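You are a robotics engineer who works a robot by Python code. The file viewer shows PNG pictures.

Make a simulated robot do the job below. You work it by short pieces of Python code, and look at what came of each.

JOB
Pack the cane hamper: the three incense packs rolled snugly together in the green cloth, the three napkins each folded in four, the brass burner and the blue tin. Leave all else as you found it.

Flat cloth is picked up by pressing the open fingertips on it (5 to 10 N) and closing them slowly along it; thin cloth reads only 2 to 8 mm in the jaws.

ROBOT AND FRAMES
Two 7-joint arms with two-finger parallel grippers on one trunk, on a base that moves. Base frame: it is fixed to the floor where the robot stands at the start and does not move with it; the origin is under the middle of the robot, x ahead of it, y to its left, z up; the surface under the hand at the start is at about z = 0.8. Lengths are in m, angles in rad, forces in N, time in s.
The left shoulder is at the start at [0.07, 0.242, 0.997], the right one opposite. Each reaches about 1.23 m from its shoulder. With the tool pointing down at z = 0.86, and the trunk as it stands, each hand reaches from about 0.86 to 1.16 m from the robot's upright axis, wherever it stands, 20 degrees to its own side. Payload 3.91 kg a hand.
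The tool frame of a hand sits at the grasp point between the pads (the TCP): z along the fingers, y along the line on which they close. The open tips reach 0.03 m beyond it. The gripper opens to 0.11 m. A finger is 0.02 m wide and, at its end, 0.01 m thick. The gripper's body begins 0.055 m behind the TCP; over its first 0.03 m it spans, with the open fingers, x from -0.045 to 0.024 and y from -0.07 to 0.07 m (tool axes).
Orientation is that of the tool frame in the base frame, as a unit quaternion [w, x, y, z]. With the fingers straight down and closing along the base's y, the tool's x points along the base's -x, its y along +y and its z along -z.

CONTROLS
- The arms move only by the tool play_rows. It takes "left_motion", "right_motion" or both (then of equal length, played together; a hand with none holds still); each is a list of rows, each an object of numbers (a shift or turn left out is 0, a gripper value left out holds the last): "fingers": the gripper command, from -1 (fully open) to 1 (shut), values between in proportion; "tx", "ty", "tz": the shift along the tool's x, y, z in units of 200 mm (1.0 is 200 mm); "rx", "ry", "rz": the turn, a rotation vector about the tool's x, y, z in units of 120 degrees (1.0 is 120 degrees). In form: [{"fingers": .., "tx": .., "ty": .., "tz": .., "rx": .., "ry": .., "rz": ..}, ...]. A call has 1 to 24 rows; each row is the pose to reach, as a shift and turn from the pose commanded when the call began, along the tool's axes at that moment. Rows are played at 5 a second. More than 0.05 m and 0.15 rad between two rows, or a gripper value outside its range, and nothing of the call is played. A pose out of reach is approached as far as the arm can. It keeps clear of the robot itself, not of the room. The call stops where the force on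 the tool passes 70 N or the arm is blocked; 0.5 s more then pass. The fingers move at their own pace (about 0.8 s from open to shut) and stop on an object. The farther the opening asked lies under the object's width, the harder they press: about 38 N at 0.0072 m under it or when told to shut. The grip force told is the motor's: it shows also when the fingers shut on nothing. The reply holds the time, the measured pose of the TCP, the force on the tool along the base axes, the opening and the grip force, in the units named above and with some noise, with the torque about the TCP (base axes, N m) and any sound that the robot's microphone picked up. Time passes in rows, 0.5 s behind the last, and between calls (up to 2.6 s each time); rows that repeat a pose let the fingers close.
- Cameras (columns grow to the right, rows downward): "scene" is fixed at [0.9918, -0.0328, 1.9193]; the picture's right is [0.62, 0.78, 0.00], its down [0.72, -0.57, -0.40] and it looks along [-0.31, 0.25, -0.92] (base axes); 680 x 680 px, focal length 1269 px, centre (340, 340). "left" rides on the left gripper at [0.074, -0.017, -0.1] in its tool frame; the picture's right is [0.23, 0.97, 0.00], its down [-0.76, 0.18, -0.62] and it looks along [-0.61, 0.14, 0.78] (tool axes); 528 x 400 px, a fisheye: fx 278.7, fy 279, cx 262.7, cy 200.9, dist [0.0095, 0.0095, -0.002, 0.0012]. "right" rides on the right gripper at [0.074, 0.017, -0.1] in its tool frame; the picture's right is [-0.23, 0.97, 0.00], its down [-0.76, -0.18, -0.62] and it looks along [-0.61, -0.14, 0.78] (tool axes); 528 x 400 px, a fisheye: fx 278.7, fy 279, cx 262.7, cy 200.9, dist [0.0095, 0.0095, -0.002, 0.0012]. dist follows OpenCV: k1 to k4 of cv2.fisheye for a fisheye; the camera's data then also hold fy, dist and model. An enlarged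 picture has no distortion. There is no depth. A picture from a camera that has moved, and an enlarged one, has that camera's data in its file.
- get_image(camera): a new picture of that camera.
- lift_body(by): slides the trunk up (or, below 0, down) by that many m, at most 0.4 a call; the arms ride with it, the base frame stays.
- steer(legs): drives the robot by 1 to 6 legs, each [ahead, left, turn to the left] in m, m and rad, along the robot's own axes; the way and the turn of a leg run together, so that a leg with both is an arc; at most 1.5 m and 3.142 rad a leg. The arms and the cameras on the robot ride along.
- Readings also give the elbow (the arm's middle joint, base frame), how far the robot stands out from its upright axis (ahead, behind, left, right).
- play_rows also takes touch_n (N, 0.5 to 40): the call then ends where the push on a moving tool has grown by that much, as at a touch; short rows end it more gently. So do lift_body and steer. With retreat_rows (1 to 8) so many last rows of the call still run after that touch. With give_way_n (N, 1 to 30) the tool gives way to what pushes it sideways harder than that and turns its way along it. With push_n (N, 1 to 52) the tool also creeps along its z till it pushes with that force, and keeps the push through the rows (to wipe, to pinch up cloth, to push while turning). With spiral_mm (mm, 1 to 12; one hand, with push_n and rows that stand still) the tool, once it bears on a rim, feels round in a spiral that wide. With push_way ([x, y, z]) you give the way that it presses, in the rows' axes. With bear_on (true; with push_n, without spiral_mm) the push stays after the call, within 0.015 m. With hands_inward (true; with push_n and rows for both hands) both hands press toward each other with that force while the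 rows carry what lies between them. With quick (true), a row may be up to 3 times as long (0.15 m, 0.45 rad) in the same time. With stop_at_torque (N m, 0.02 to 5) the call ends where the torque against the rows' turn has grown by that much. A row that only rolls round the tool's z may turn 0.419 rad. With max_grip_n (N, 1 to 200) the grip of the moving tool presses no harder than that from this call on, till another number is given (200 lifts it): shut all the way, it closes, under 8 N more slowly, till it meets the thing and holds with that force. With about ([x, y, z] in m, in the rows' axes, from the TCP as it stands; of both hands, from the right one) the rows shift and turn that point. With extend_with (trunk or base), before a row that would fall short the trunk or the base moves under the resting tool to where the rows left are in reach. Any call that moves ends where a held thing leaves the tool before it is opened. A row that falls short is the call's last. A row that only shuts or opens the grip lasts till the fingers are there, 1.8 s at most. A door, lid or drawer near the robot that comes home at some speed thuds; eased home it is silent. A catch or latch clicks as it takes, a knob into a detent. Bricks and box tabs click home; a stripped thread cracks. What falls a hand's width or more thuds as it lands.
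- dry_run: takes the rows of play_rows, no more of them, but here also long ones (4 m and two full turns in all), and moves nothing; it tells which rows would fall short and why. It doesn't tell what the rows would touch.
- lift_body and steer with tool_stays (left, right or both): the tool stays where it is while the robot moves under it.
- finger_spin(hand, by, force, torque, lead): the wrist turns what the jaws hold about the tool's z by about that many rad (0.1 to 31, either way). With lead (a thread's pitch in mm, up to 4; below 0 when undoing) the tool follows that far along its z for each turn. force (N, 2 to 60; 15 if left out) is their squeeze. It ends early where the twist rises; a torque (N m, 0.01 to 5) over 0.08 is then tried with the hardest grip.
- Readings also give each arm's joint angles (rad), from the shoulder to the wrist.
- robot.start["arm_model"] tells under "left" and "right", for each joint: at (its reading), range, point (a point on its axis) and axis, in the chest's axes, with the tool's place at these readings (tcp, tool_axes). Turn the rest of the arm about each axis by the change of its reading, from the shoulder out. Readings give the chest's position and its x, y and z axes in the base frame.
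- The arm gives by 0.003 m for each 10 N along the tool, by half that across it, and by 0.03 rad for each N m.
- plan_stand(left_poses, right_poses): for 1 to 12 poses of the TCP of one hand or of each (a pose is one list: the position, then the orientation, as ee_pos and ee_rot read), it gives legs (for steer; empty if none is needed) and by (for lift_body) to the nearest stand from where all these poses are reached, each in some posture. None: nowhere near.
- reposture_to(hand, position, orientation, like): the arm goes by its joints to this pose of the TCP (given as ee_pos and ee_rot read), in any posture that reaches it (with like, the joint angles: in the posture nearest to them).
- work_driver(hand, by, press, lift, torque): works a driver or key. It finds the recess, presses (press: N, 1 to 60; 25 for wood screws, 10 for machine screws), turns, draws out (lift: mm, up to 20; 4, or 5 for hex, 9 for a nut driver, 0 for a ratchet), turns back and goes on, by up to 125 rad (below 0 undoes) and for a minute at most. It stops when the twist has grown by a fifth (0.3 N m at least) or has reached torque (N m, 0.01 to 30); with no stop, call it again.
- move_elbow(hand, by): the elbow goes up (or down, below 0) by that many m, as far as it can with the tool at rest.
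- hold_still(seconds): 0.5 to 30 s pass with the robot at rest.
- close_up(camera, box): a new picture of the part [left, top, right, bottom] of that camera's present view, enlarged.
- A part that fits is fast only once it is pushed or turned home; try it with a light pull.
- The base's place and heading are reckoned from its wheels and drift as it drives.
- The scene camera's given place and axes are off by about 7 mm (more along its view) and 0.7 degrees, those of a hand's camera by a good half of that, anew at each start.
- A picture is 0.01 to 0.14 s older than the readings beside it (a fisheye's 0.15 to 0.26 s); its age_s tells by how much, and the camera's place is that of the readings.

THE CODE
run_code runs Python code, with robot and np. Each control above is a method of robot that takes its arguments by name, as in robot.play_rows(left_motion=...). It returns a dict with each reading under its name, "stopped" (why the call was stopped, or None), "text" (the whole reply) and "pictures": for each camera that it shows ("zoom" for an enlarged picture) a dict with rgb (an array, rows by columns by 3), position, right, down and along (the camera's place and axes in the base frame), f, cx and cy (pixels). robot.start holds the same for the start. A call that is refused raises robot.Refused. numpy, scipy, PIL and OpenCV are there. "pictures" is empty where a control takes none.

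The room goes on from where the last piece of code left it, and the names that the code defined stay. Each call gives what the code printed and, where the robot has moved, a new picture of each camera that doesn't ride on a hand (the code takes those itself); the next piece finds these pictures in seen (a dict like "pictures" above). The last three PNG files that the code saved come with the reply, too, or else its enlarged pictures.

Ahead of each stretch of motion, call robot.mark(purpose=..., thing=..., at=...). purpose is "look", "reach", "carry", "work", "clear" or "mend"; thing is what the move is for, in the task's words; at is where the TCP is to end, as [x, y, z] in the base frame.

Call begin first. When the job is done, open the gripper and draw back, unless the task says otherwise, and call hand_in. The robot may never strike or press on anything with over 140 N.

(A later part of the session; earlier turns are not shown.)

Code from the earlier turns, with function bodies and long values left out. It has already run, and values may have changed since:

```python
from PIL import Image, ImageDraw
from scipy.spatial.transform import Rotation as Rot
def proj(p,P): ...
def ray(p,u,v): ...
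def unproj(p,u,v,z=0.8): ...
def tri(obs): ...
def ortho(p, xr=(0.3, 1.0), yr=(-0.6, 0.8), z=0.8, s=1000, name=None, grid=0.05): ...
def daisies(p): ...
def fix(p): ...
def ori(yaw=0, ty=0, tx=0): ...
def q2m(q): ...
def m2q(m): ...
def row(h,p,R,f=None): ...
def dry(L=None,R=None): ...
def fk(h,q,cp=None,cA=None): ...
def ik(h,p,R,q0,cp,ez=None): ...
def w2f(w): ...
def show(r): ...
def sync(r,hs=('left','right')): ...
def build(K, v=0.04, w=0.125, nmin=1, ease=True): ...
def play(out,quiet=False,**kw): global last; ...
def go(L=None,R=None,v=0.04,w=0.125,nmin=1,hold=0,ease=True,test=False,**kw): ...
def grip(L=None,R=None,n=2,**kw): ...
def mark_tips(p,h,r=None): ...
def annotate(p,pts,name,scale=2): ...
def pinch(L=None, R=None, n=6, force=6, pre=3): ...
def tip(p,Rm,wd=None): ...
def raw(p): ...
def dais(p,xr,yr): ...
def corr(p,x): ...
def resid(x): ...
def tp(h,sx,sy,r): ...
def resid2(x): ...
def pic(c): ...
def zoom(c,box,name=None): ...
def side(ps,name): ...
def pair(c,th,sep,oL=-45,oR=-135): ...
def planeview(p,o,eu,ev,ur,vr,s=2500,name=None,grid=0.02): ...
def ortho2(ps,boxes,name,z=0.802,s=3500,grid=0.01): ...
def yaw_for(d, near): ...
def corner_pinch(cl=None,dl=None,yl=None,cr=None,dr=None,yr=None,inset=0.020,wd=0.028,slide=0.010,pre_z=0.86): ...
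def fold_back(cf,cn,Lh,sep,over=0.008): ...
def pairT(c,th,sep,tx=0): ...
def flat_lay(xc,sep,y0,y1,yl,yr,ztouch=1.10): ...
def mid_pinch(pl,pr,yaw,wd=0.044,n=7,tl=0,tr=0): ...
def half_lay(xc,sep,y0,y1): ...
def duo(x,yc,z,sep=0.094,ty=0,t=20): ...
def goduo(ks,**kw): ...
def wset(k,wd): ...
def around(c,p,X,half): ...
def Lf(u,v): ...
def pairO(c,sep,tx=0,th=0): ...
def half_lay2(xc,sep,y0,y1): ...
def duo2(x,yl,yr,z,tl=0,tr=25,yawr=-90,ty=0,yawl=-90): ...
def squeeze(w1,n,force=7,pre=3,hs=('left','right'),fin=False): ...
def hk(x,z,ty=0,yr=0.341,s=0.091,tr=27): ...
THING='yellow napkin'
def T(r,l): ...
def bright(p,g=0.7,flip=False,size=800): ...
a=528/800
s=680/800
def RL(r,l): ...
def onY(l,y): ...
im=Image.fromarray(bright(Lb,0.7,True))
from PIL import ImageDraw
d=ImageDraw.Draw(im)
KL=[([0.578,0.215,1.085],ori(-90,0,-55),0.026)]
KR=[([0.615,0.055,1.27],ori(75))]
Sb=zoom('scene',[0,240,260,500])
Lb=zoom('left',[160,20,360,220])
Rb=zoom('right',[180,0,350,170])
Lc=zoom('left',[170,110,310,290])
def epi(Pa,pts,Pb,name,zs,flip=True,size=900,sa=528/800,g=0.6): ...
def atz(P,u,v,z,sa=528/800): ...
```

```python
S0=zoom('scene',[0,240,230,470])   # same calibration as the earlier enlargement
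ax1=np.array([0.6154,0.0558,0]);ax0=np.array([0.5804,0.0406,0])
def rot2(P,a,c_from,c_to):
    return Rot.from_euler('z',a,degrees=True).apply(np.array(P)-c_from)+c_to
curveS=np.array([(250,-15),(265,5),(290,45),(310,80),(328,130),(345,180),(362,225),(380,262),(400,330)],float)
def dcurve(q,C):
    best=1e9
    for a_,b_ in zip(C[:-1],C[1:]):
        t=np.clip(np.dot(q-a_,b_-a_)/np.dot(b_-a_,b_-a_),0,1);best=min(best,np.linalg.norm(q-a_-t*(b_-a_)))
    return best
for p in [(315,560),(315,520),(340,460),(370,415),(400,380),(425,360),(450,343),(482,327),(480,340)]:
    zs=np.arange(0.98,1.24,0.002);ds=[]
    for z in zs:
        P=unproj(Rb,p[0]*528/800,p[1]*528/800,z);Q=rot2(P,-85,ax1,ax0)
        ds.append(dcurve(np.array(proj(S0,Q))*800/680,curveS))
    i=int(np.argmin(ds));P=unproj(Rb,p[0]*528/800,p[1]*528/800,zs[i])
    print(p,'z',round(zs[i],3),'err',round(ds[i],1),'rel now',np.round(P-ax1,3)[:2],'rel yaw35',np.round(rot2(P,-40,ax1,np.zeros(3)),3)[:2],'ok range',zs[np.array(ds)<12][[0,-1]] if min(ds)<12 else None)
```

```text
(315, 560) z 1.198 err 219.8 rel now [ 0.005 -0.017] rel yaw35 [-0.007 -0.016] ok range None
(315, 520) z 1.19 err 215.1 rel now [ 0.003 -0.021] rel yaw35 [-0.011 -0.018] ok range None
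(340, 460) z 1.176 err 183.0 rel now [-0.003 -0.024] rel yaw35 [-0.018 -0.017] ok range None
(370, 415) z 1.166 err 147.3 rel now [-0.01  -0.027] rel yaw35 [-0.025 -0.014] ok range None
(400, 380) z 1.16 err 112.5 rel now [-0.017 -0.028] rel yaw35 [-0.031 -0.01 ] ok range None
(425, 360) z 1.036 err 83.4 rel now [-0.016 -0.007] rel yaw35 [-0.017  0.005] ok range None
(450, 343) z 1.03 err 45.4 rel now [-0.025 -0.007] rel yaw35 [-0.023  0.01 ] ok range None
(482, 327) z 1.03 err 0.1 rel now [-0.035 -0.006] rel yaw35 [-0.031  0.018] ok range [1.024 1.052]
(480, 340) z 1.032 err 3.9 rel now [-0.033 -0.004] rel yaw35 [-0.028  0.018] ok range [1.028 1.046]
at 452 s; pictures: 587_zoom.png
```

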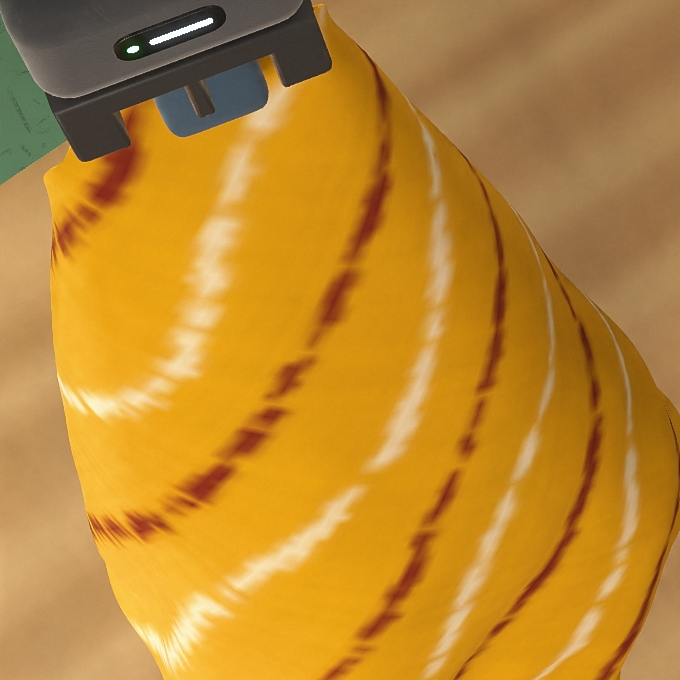

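```python
KL=[([0.578,0.175,1.14],ori(-90,0,-55),0.026)];KR=[([0.615,0.055,1.27],ori(28))]
r=go(KL,KR,w=0.11,hold=2)
S=pic('scene');Lp=pic('left');Rp=pic('right')
Sb=zoom('scene',[0,190,260,450]);Lb=zoom('left',[150,40,370,260]);Rb=zoom('right',[180,0,350,170])
Image.fromarray(bright(Sb,1)).save('a.png');Image.fromarray(bright(Lb,0.6,True)).save('b.png');Image.fromarray(bright(Rb,0.9)).save('c.png')
```

```text
t=454.9 stop=None
 l p=[0.5777 0.1743 1.1376] F=[-1.  -2.2 -1.3] w=0.0275 g=0.0 err=[-0.3 -0.7 -2.4] a=0.4 q=[ 0.7   1.12 -0.84  2.25  1.84 -0.94 -0.75]
 r p=[0.615  0.0552 1.266 ] F=[-0.4  0.1  0. ] w=0.0018 g=38.2 err=[ 0.   0.2 -4. ] a=0.2 q=[ 1.76  0.46 -1.61  2.02 -1.4   1.54 -2.07]
at 456 s; pictures: scene, a.png, b.png, c.png
```

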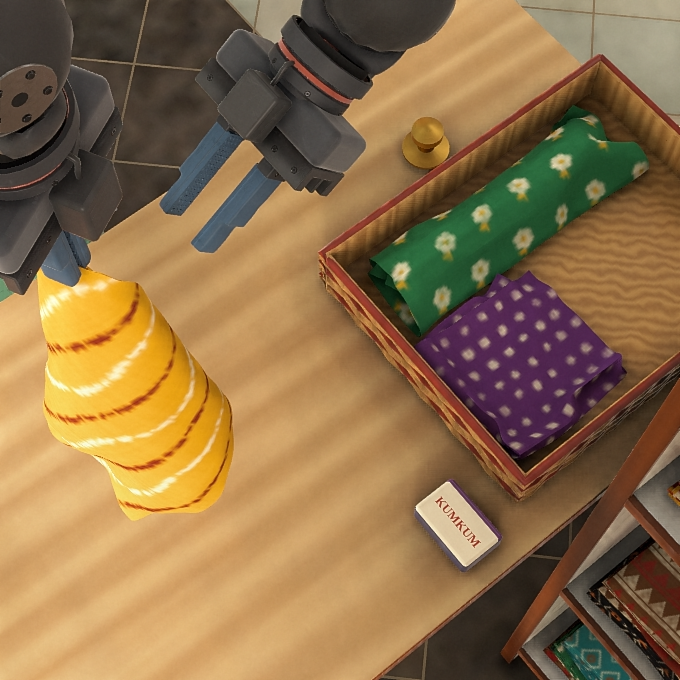

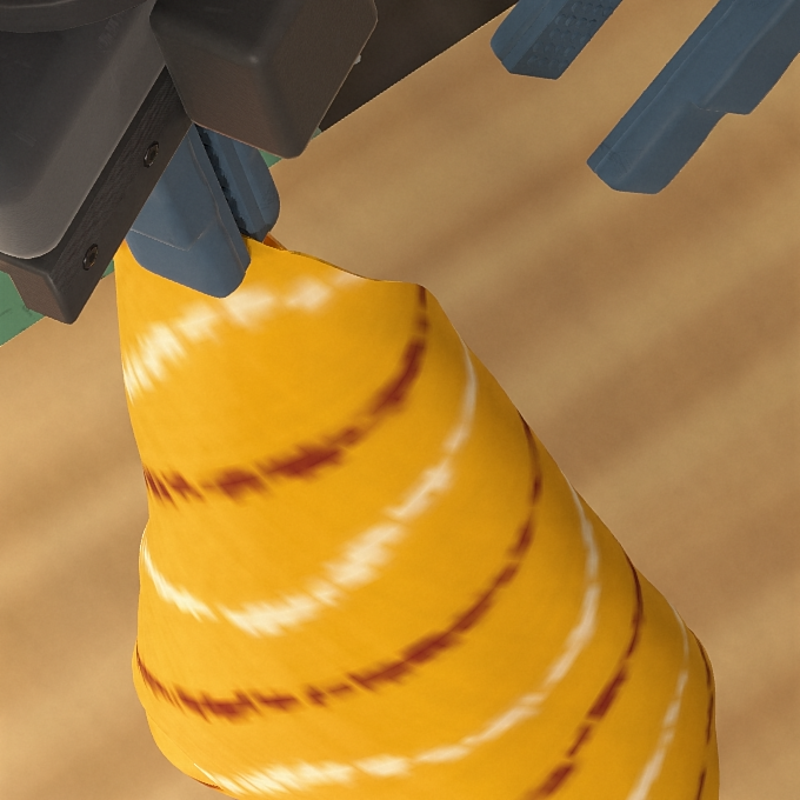

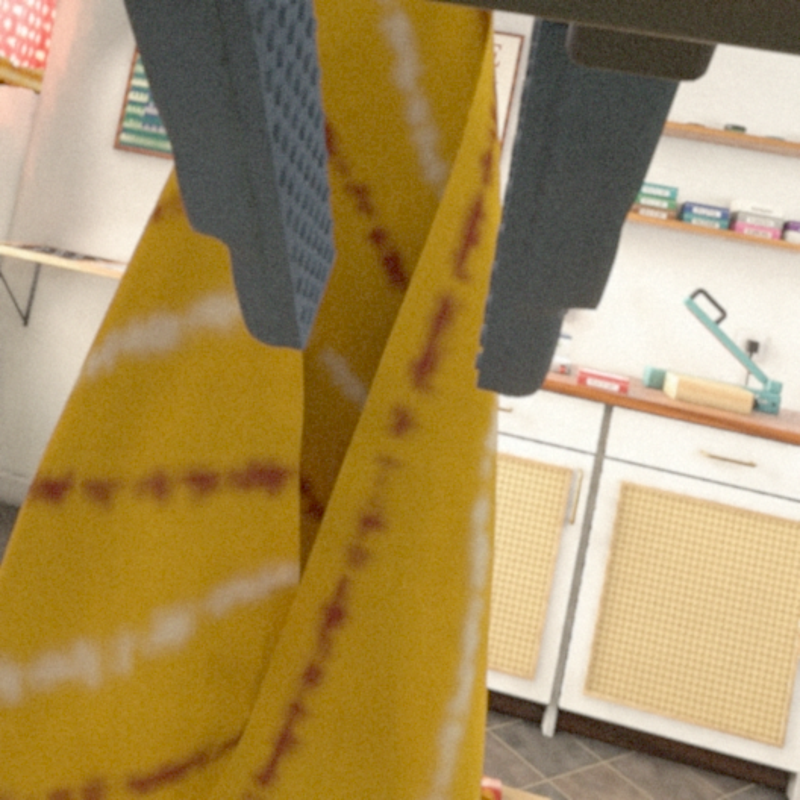

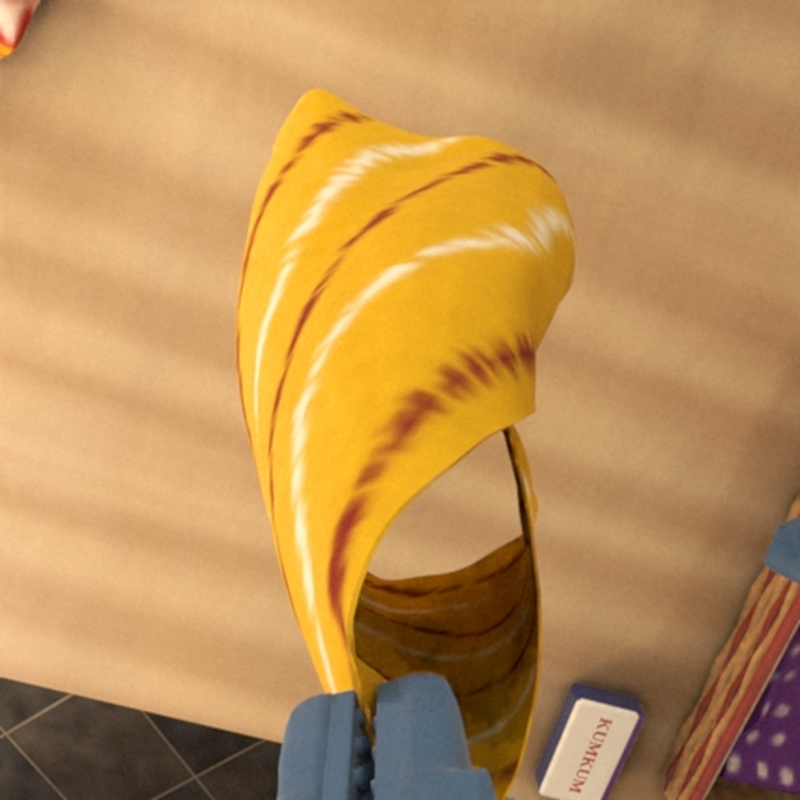

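```python
CL=np.array([(492,10),(470,110),(440,200),(405,295),(365,405),(322,520),(298,585),(243,735),(218,800)],float)
for p in [(358,600),(365,560),(400,510),(425,487),(450,465),(480,443),(505,428),(535,412)]:
    zs=np.arange(0.98,1.24,0.002);ds=[]
    for z in zs:
        P=unproj(Rb,p[0]*528/800,p[1]*528/800,z)
        ds.append(dcurve((528-np.array(proj(Lb,P)))*800/528,CL))
    ds=np.array(ds);i=int(np.argmin(ds));P=unproj(Rb,p[0]*528/800,p[1]*528/800,zs[i])
    print(p,np.round(P,3),'err',round(ds[i],1),'ok',np.round(zs[ds<10][[0,-1]],3) if min(ds)<10 else None)
Lc=zoom('left',[180,0,380,200])
epi(Rb,[(400,510),(450,465),(505,428),(535,412),(535,350),(575,235)],Lc,'a.png',np.arange(0.96,1.2,0.01))
epi(Rb,[(400,510),(450,465),(505,428),(535,412),(520,520)],Lb,'b.png',np.arange(0.98,1.22,0.01))
```

```text
(358, 600) [0.603 0.048 1.216] err 85.6 ok None
(365, 560) [0.599 0.048 1.212] err 65.2 ok None
(400, 510) [0.591 0.051 1.208] err 39.6 ok None
(425, 487) [0.587 0.054 1.206] err 27.3 ok None
(450, 465) [0.584 0.058 1.202] err 15.1 ok None
(480, 443) [0.58  0.061 1.2  ] err 2.3 ok [1.19  1.202]
(505, 428) [0.579 0.066 1.188] err 0.2 ok [1.176 1.2  ]
(535, 412) [0.579 0.074 1.168] err 0.2 ok [1.12  1.184]
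at 456 s; pictures: a.png, b.png
```

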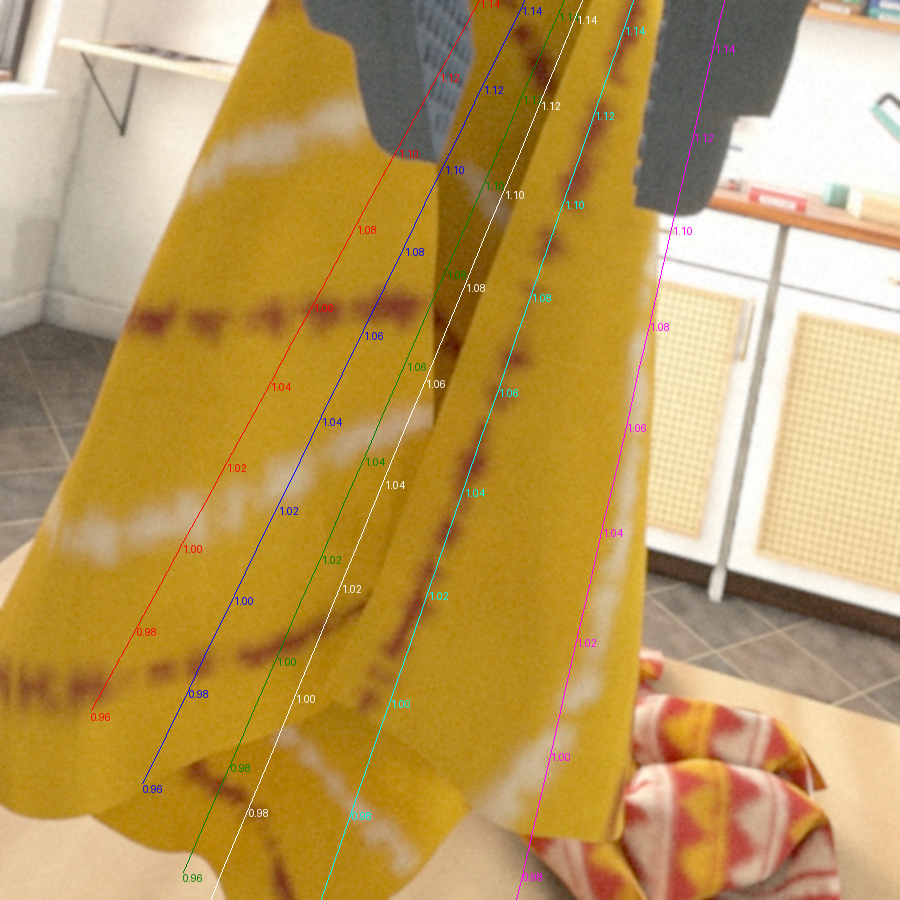

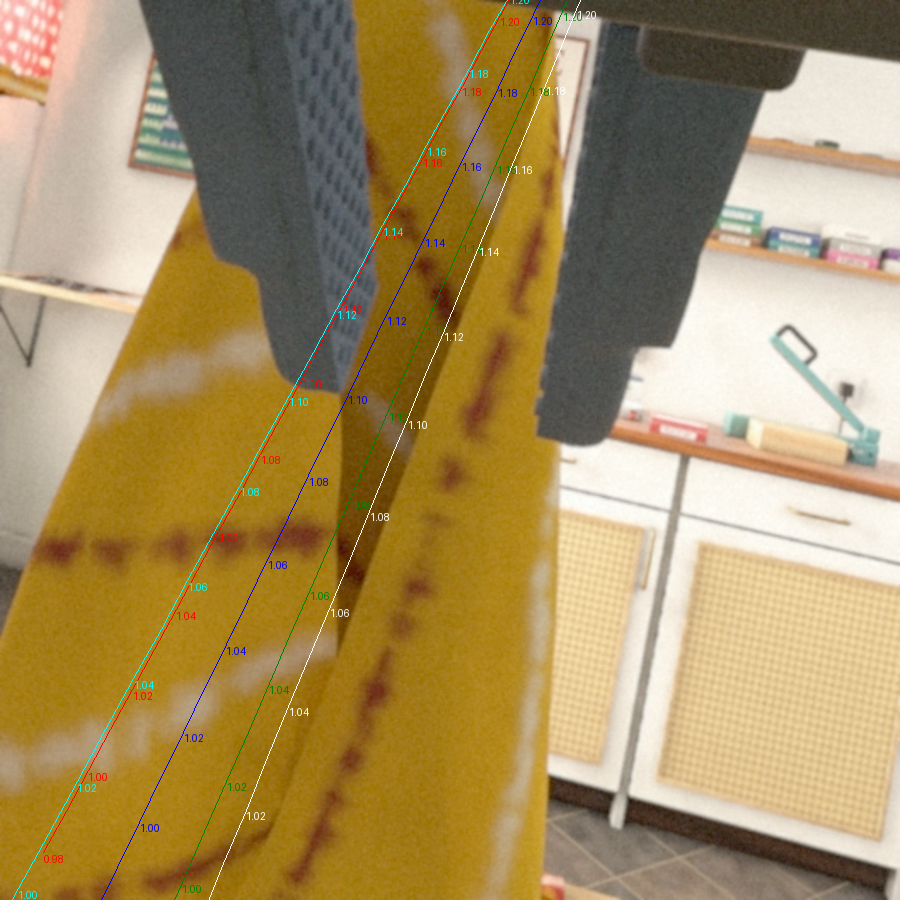

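```python
def sideR(a,t=55): return Rot.from_euler('z',a,degrees=True).as_matrix()@ori(-90,0,-t)
robot.mark(purpose='reach',thing=THING,at=[0.59,0.11,1.025])
r=go(L=[tip([0.578,0.104,1.150],sideR(0),0.024),tip([0.576,0.060,1.130],sideR(-3),0.024),tip([0.575,0.062,1.115],sideR(-10),0.013)],v=[0.025,0.016,0.008])
S=pic('scene');Lp=pic('left');Rp=pic('right')
Lb=zoom('left',[150,40,370,260]);Rb=zoom('right',[180,0,380,200])
Image.fromarray(bright(Lb,0.6,True)).save('b.png');Image.fromarray(bright(Rb,0.9)).save('c.png')
```

```text
t=458.4 stop=None
 l p=[0.5789 0.0858 1.1294] F=[-0.8 -2.3 -1.4] w=0.0125 g=0.1 err=[-0.4 -0.4 -2.8] a=0.6 q=[ 0.78  0.92 -0.93  2.2   1.79 -1.04 -0.75]
 r p=[0.6153 0.0551 1.2658] F=[-0.4  0.4 -0.1] w=0.0018 g=38.0 err=[ 0.3  0.1 -4.2] a=0.2 q=[ 1.76  0.45 -1.61  2.02 -1.4   1.54 -2.07]
at 460 s; pictures: scene, b.png, c.png
```

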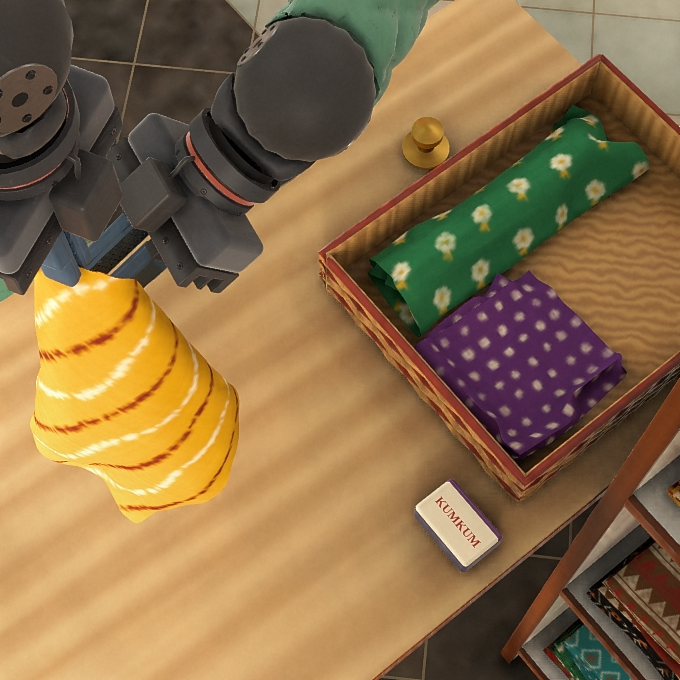

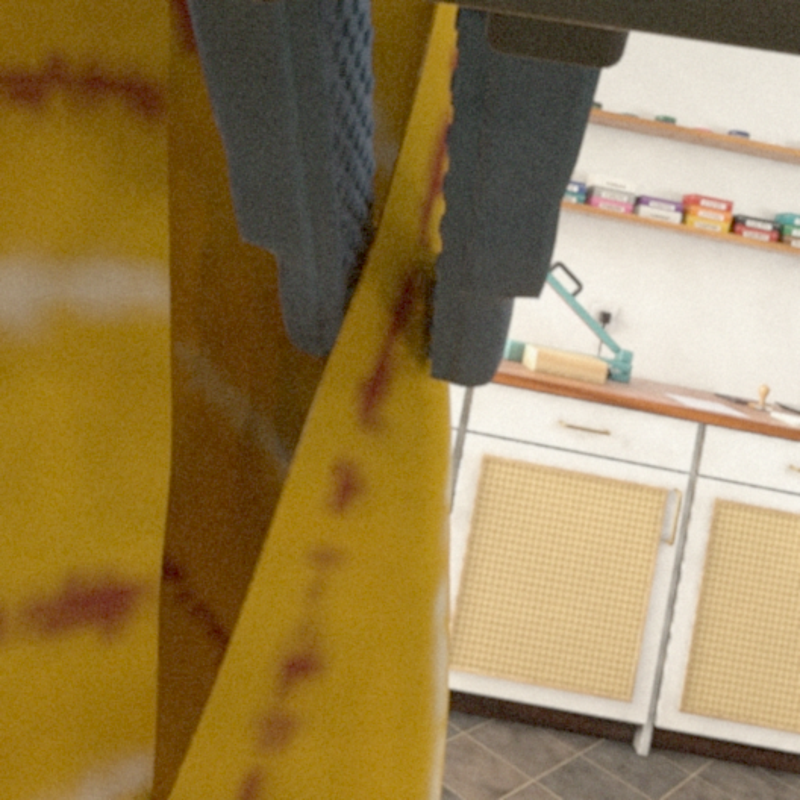

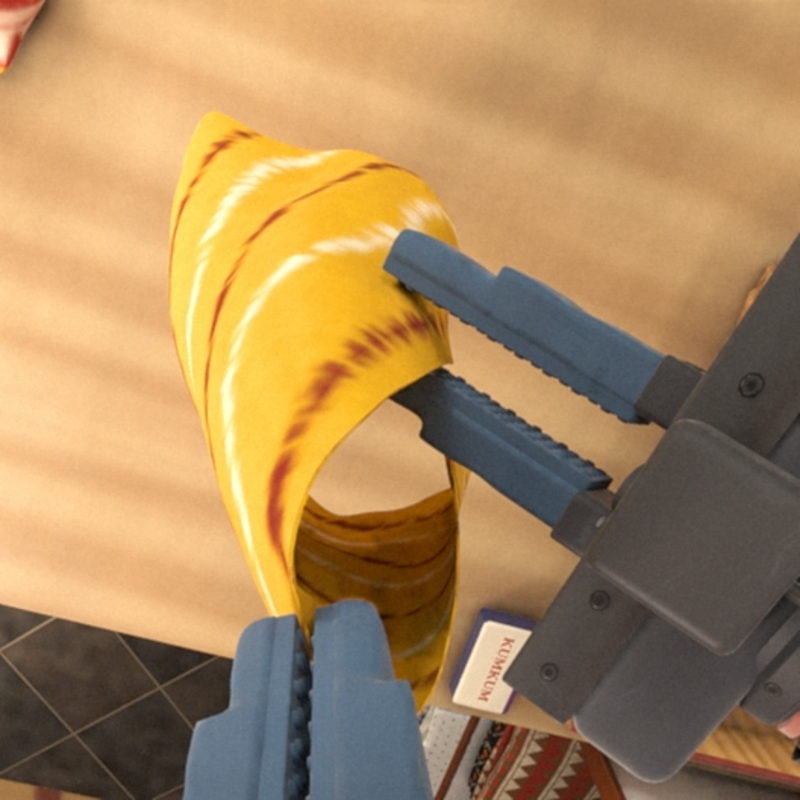

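```python
r=go(L=[tip([0.573,0.073,1.085],sideR(-30)),tip([0.574,0.082,1.035],sideR(-45))],v=0.012,w=0.09)
S=pic('scene');Lp=pic('left');Rp=pic('right')
Lb=zoom('left',[150,40,370,260]);Rb=zoom('right',[180,0,380,200])
Image.fromarray(bright(Lb,0.6,True)).save('b.png');Image.fromarray(bright(Rb,0.9)).save('c.png')
```

```text
t=462.1 stop=None
 l p=[0.5907 0.0993 1.0496] F=[ 0.  -2.5 -0.9] w=0.0125 g=0.1 err=[-0.7 -0.1 -2.6] a=0.3 q=[ 0.81  0.77 -1.01  1.93  2.   -1.51 -1.34]
 r p=[0.615  0.0553 1.266 ] F=[-0.4  0.3 -0.4] w=0.0018 g=38.0 err=[ 0.   0.3 -4. ] a=0.2 q=[ 1.76  0.45 -1.61  2.03 -1.4   1.54 -2.06]
at 463 s; pictures: scene, b.png, c.png
```

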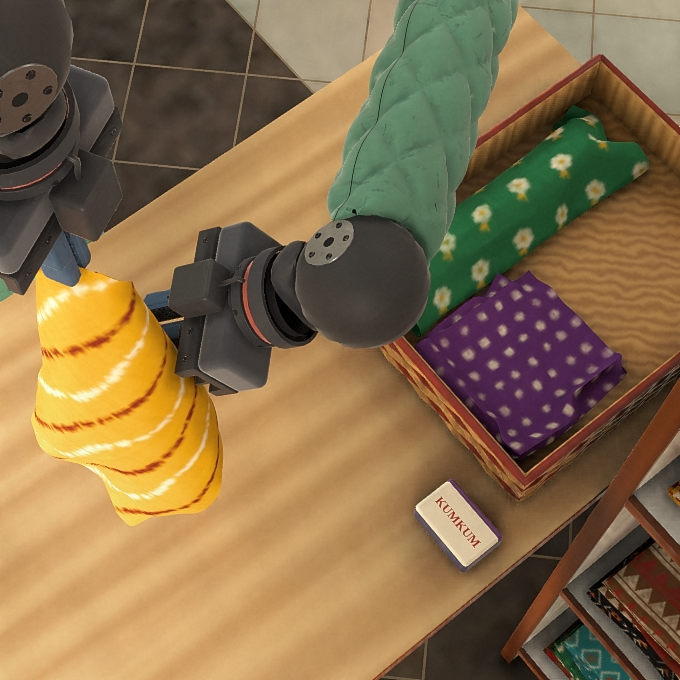

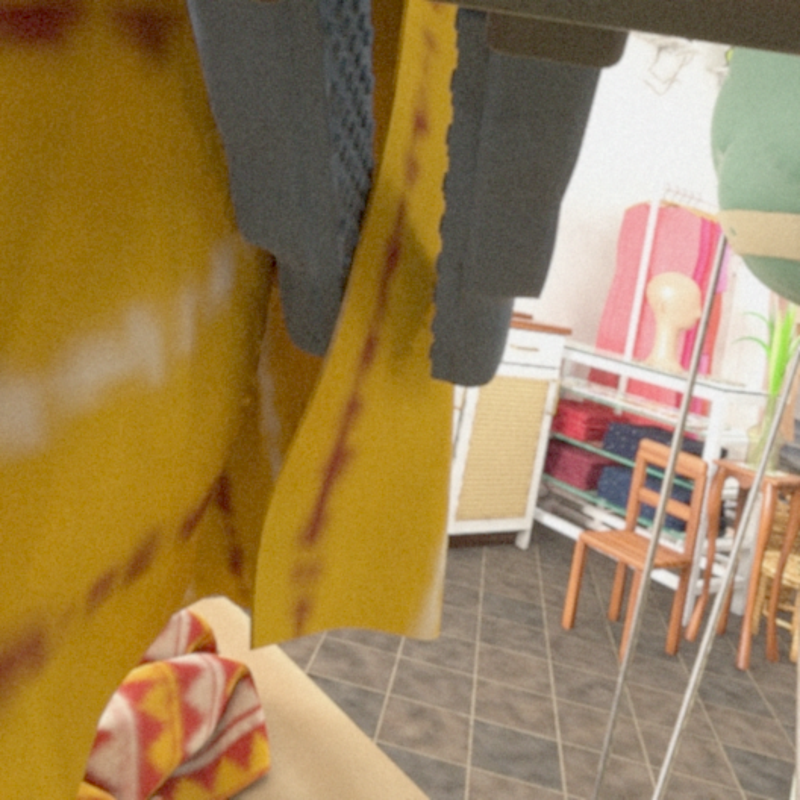

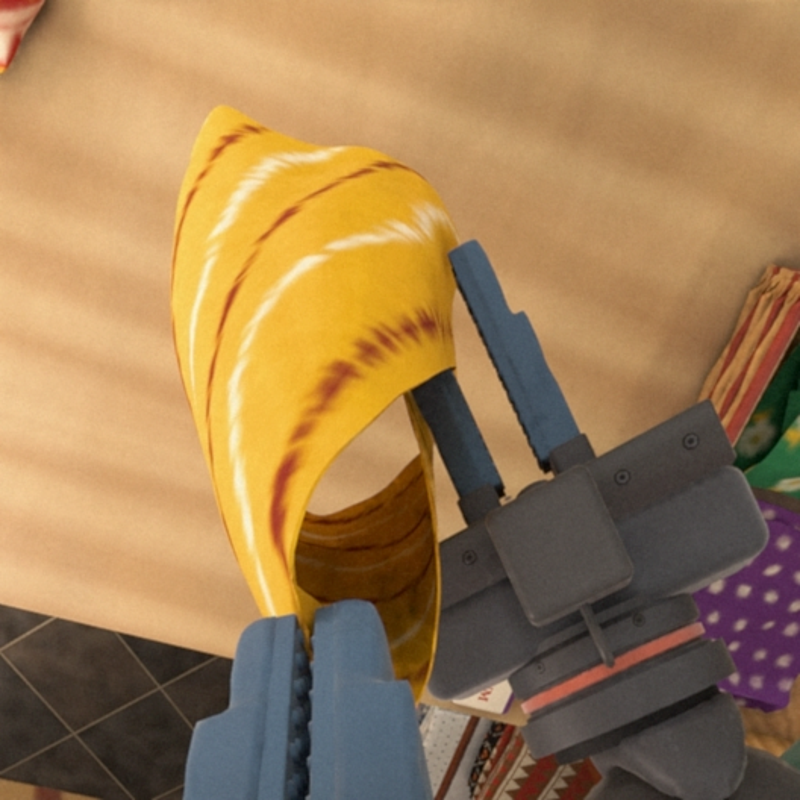

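```python
def onplane(P,u,v,p0,n,flip=True,sz=800):
    m=P['rgb'].shape[0];u=u*m/sz;v=v*m/sz
    if flip:u=m-u;v=m-v
    d=ray(P,u,v);o=P['position'];return o+np.dot(p0-o,n)/np.dot(d,n)*d
n=np.array([0.707,0.707,0])
for q,p0 in [((253,648),(0.592,0.094,1.0)),((440,638),(0.565,0.085,1)),((325,355),(0.578,0.076,1))]:
    print(onplane(Lb,*q,np.array(p0),n))
```

```text
[0.5953 0.0907 0.9843]
[0.5592 0.0908 0.9816]
[0.5812 0.0728 1.0234]
at 463 s; pictures: none, as the robot has not moved
```

```python
r=go(L=[tip([0.575,0.082,1.007],sideR(-45))],v=0.01,quiet=True)
Lb0=zoom('left',[150,40,370,260])
r=grip(L=0.0,n=3)
Lb=zoom('left',[150,40,370,260]);Rb=zoom('right',[180,0,380,200])
Image.fromarray(np.hstack([bright(Lb0,0.6,True,600),bright(Lb,0.6,True,600)])).save('b.png');Image.fromarray(bright(Rb,0.9)).save('c.png')
```

```text
t=466.2 stop=None
 l p=[0.592  0.0994 1.0218] F=[ 0.  -2.6 -1.1] w=0.0018 g=37.7 err=[-0.4  0.  -2.4] a=0.3 q=[ 0.79  0.77 -1.03  1.9   1.99 -1.49 -1.39]
 r p=[0.615  0.0552 1.266 ] F=[-0.4  0.3 -0.3] w=0.0018 g=37.6 err=[ 0.   0.2 -4. ] a=0.2 q=[ 1.76  0.45 -1.61  2.03 -1.4   1.54 -2.06]
at 466 s; pictures: scene, b.png, c.png
```

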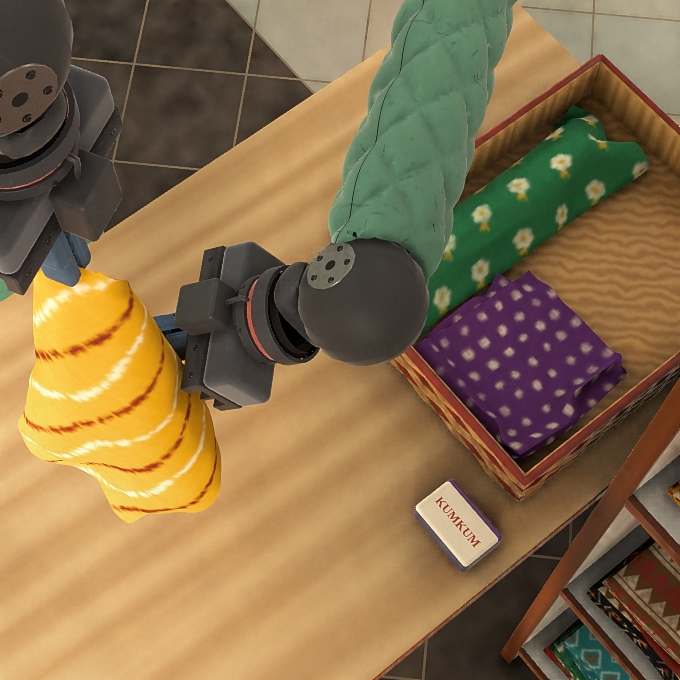

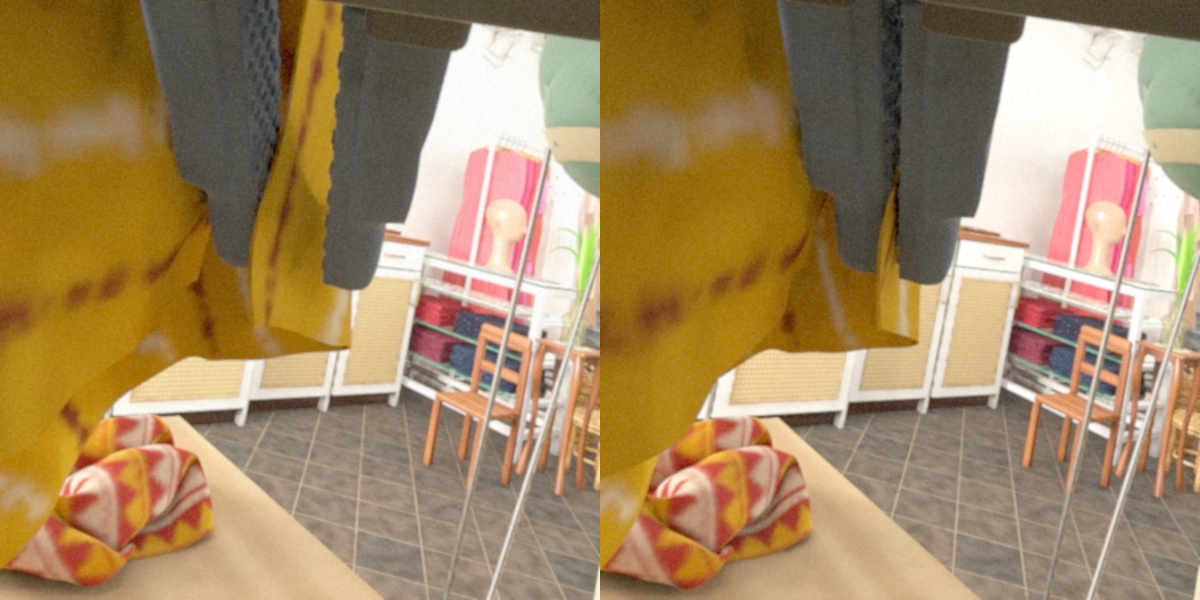

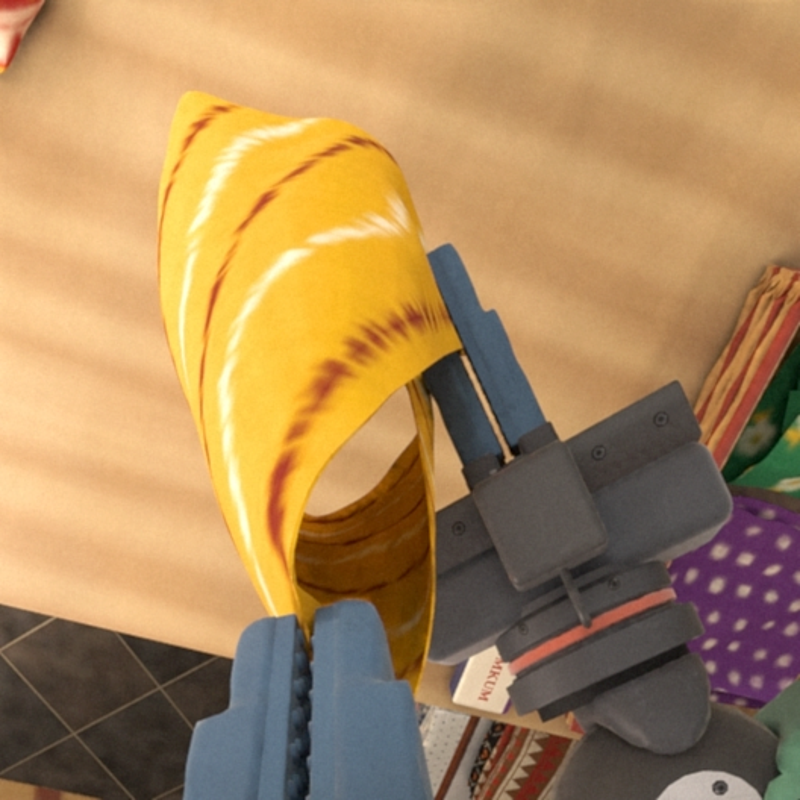

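```python
def rel(pr,hd,rad,dz): return np.array(pr)+[rad*np.cos(np.radians(hd)),rad*np.sin(np.radians(hd)),-dz]
TR=[(0.645,0.09,1.24),(0.69,0.17,1.20),(0.707,0.232,1.125)]
KR=[tip(TR[0],ori(20)),tip(TR[1],ori(8)),tip(TR[2],ori(0))]
KL=[tip(rel(TR[0],132,0.13,0.18),sideR(5,42)),tip(rel(TR[1],162,0.205,0.085),sideR(55,18)),tip(rel(TR[2],180,0.234,0),ori(0))]
robot.mark(purpose='work',thing=THING,at=list(KL[-1][0]))
t=go(KL,KR,test=True)
if 'every row' in t['text']:
    r=go(KL,KR,v=0.028,hold=1)
    S=pic('scene');Lp=pic('left');Rp=pic('right')
    side([Lp,Rp],'b.png')
```

```text
22 rows: left hand would fall short: row 14, 15, 16, 17, 18, 19, 20, 21 (row 14: joint 4 at its end (1 is at the shoulder); short by 0.005 m and 0.052 rad; another posture of the arm reaches the last pose; with extend_with the robot looks for a place from which the rows are in reach)
at 466 s; pictures: scene
```

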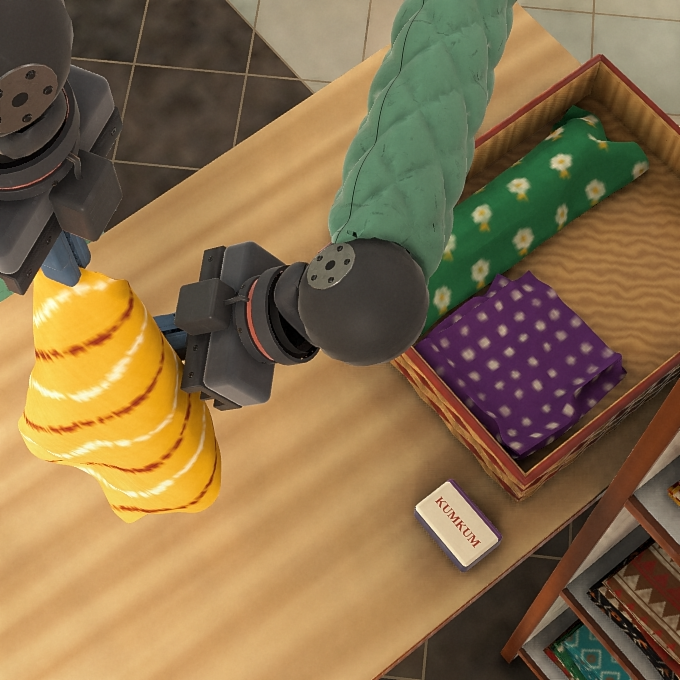

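```python
TR=[(0.665,0.08,1.24),(0.725,0.15,1.19),(0.722,0.23,1.122)]
KR=[tip(TR[0],ori(20)),tip(TR[1],ori(8)),tip(TR[2],ori(0))]
KL=[tip(rel(TR[0],132,0.13,0.18),sideR(0,36)),tip(rel(TR[1],160,0.205,0.085),sideR(45,6)),tip(rel(TR[2],180,0.234,0),ori(-8))]
t=go(KL,KR,test=True)
if 'every row' in t['text']:
    r=go(KL,KR,v=0.028,hold=1)
    S=pic('scene');Lp=pic('left');Rp=pic('right')
    side([Lp,Rp],'b.png')
```

```text
21 rows: every row is in reach
t=471.0 stop=None
 l p=[0.487  0.2298 1.15  ] F=[ 0.5 -0.1  0.1] w=0.0018 g=38.1 err=[-1.  -0.2 -2. ] a=0.5 q=[ 0.99  1.03 -1.01  2.48  1.42 -1.83  1.22]
 r p=[0.7219 0.2305 1.1471] F=[-0.3  0.2 -0.1] w=0.0018 g=38.1 err=[-0.1  0.5 -4.9] a=0.5 q=[ 1.64  0.1  -1.72  1.56 -1.51  1.44 -1.69]
at 472 s; pictures: scene, b.png
```

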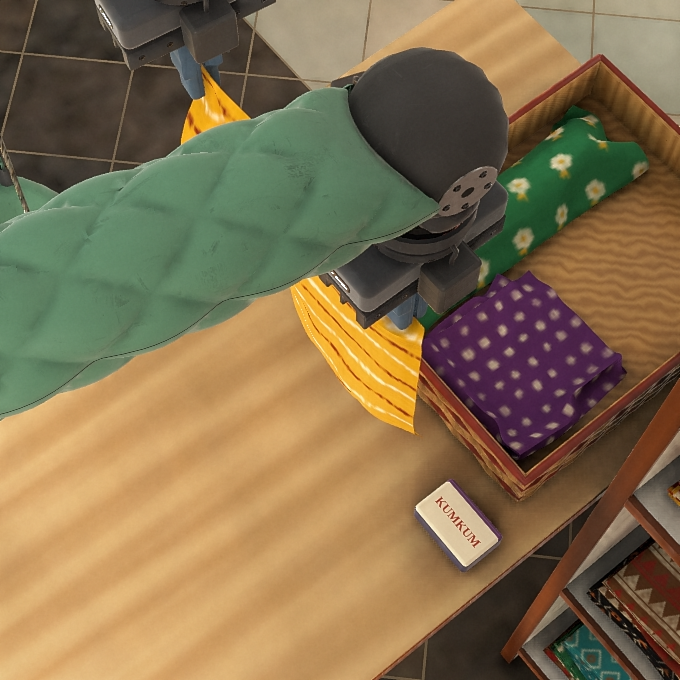

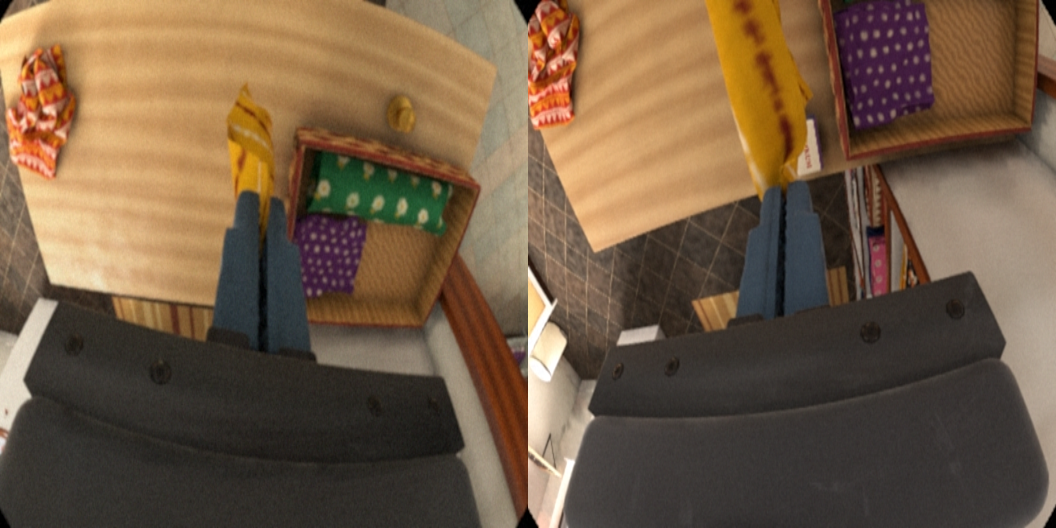

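```python
pts=[(0.232,1.122),(0.197,1.089),(0.078,0.967),(-0.028,0.866),(-0.052,0.844)]
KL=[([0.480,y,z],ori(-4)) for y,z in pts];KR=[([0.718,y,z+0.002],ori(0)) for y,z in pts]
robot.mark(purpose='work',thing=THING,at=KL[-1][0])
t=go(KL,KR,test=True)
if 'every row' in t['text']:
    r=go(KL,KR,v=[0.015,0.018,0.025,0.025,0.015])
    S=pic('scene');Lp=pic('left');Rp=pic('right')
    side([Lp,Rp],'b.png')
    ortho2([S,Lp,Rp],[((0.40,0.80),(-0.10,0.28))]*3,'c.png',0.803,1300,0.05)
```

```text
12 rows: every row is in reach
t=478.0 stop=None
 l p=[ 0.4805 -0.0524  0.8414] F=[ 0.2 -0.1  0.2] w=0.0018 g=38.1 err=[ 0.5 -0.4 -2.6] a=0.1 q=[ 0.74  0.45 -1.43  2.06  0.78 -1.68  1.44]
 r p=[ 0.7178 -0.0525  0.8427] F=[-0.3  0.4  0.2] w=0.0018 g=37.8 err=[-0.2 -0.5 -3.3] a=0.3 q=[ 1.38  0.49 -1.97  1.69 -1.83  1.11 -1.84]
at 478 s; pictures: scene, b.png, c.png
```

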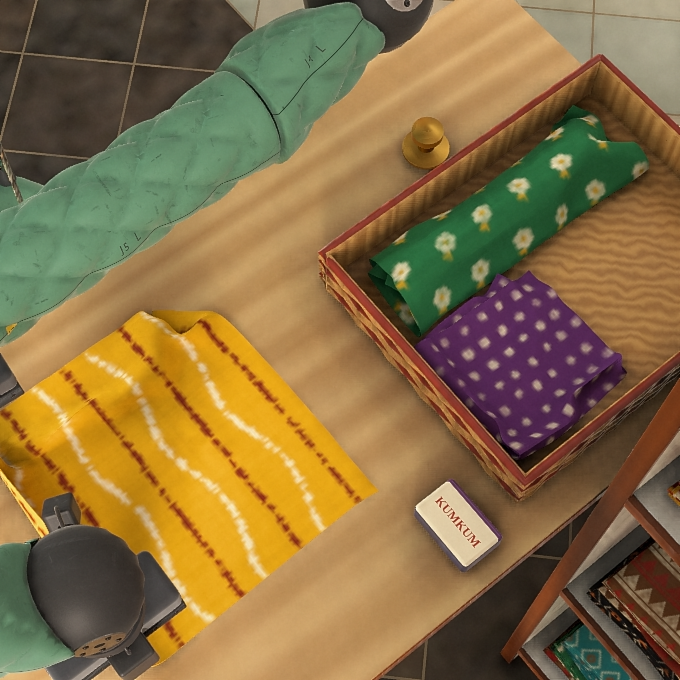

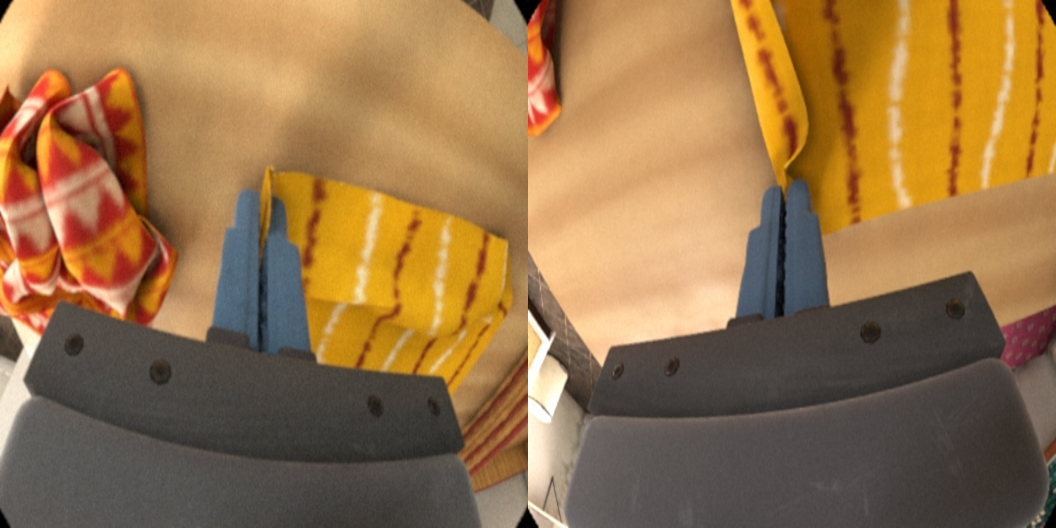

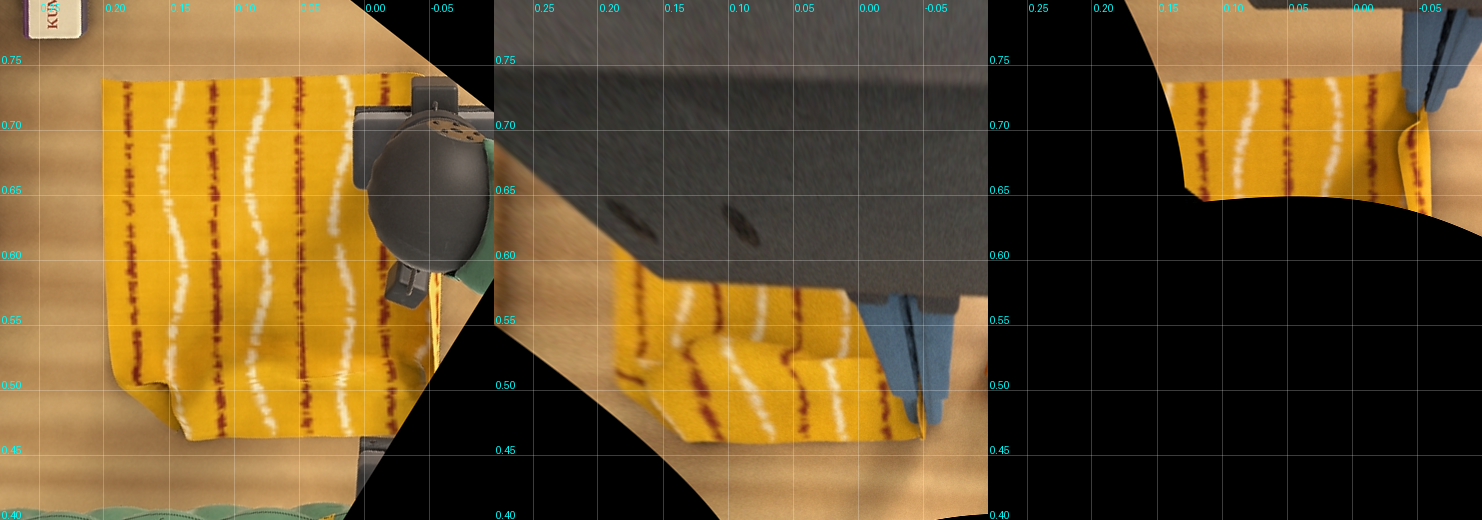

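```python
robot.mark(purpose='clear',thing=THING,at=[0.48,-0.07,0.88])
grip(0.016,0.016,n=2,quiet=True)
robot.mark(purpose='reach',thing=THING,at=[0.482,0.055,0.8345])
r=go([([0.480,-0.070,0.862],ori(-3),0.02),([0.480,-0.06,0.895],ori(0),0.03),([0.482,0.055,0.88],ori(0),0.044)],[([0.718,-0.072,0.862],ori(0),0.02),([0.72,-0.06,0.895],ori(0),0.03),([0.724,0.055,0.88],ori(0),0.044)],v=[0.016,0.025,0.03])
S=pic('scene');Lp=pic('left');Rp=pic('right')
side([Lp,Rp],'b.png')
ortho2([S,Lp,Rp],[((0.42,0.78),(-0.13,0.25))]*3,'c.png',0.803,1400,0.05)
```

```text
t=482.2 stop=None
 l p=[0.4819 0.0541 0.8771] F=[0.2 0.1 0.5] w=0.0447 g=0.0 err=[-0.1 -0.9 -2.9] a=0.3 q=[ 0.73  0.66 -1.36  2.2   0.84 -1.67  1.43]
 r p=[0.7242 0.0535 0.8756] F=[-0.5  0.1  0. ] w=0.045 g=0.1 err=[ 0.2 -1.5 -4.4] a=0.5 q=[ 1.4   0.33 -1.93  1.62 -1.77  1.17 -1.78]
at 482 s; pictures: scene, b.png, c.png
```

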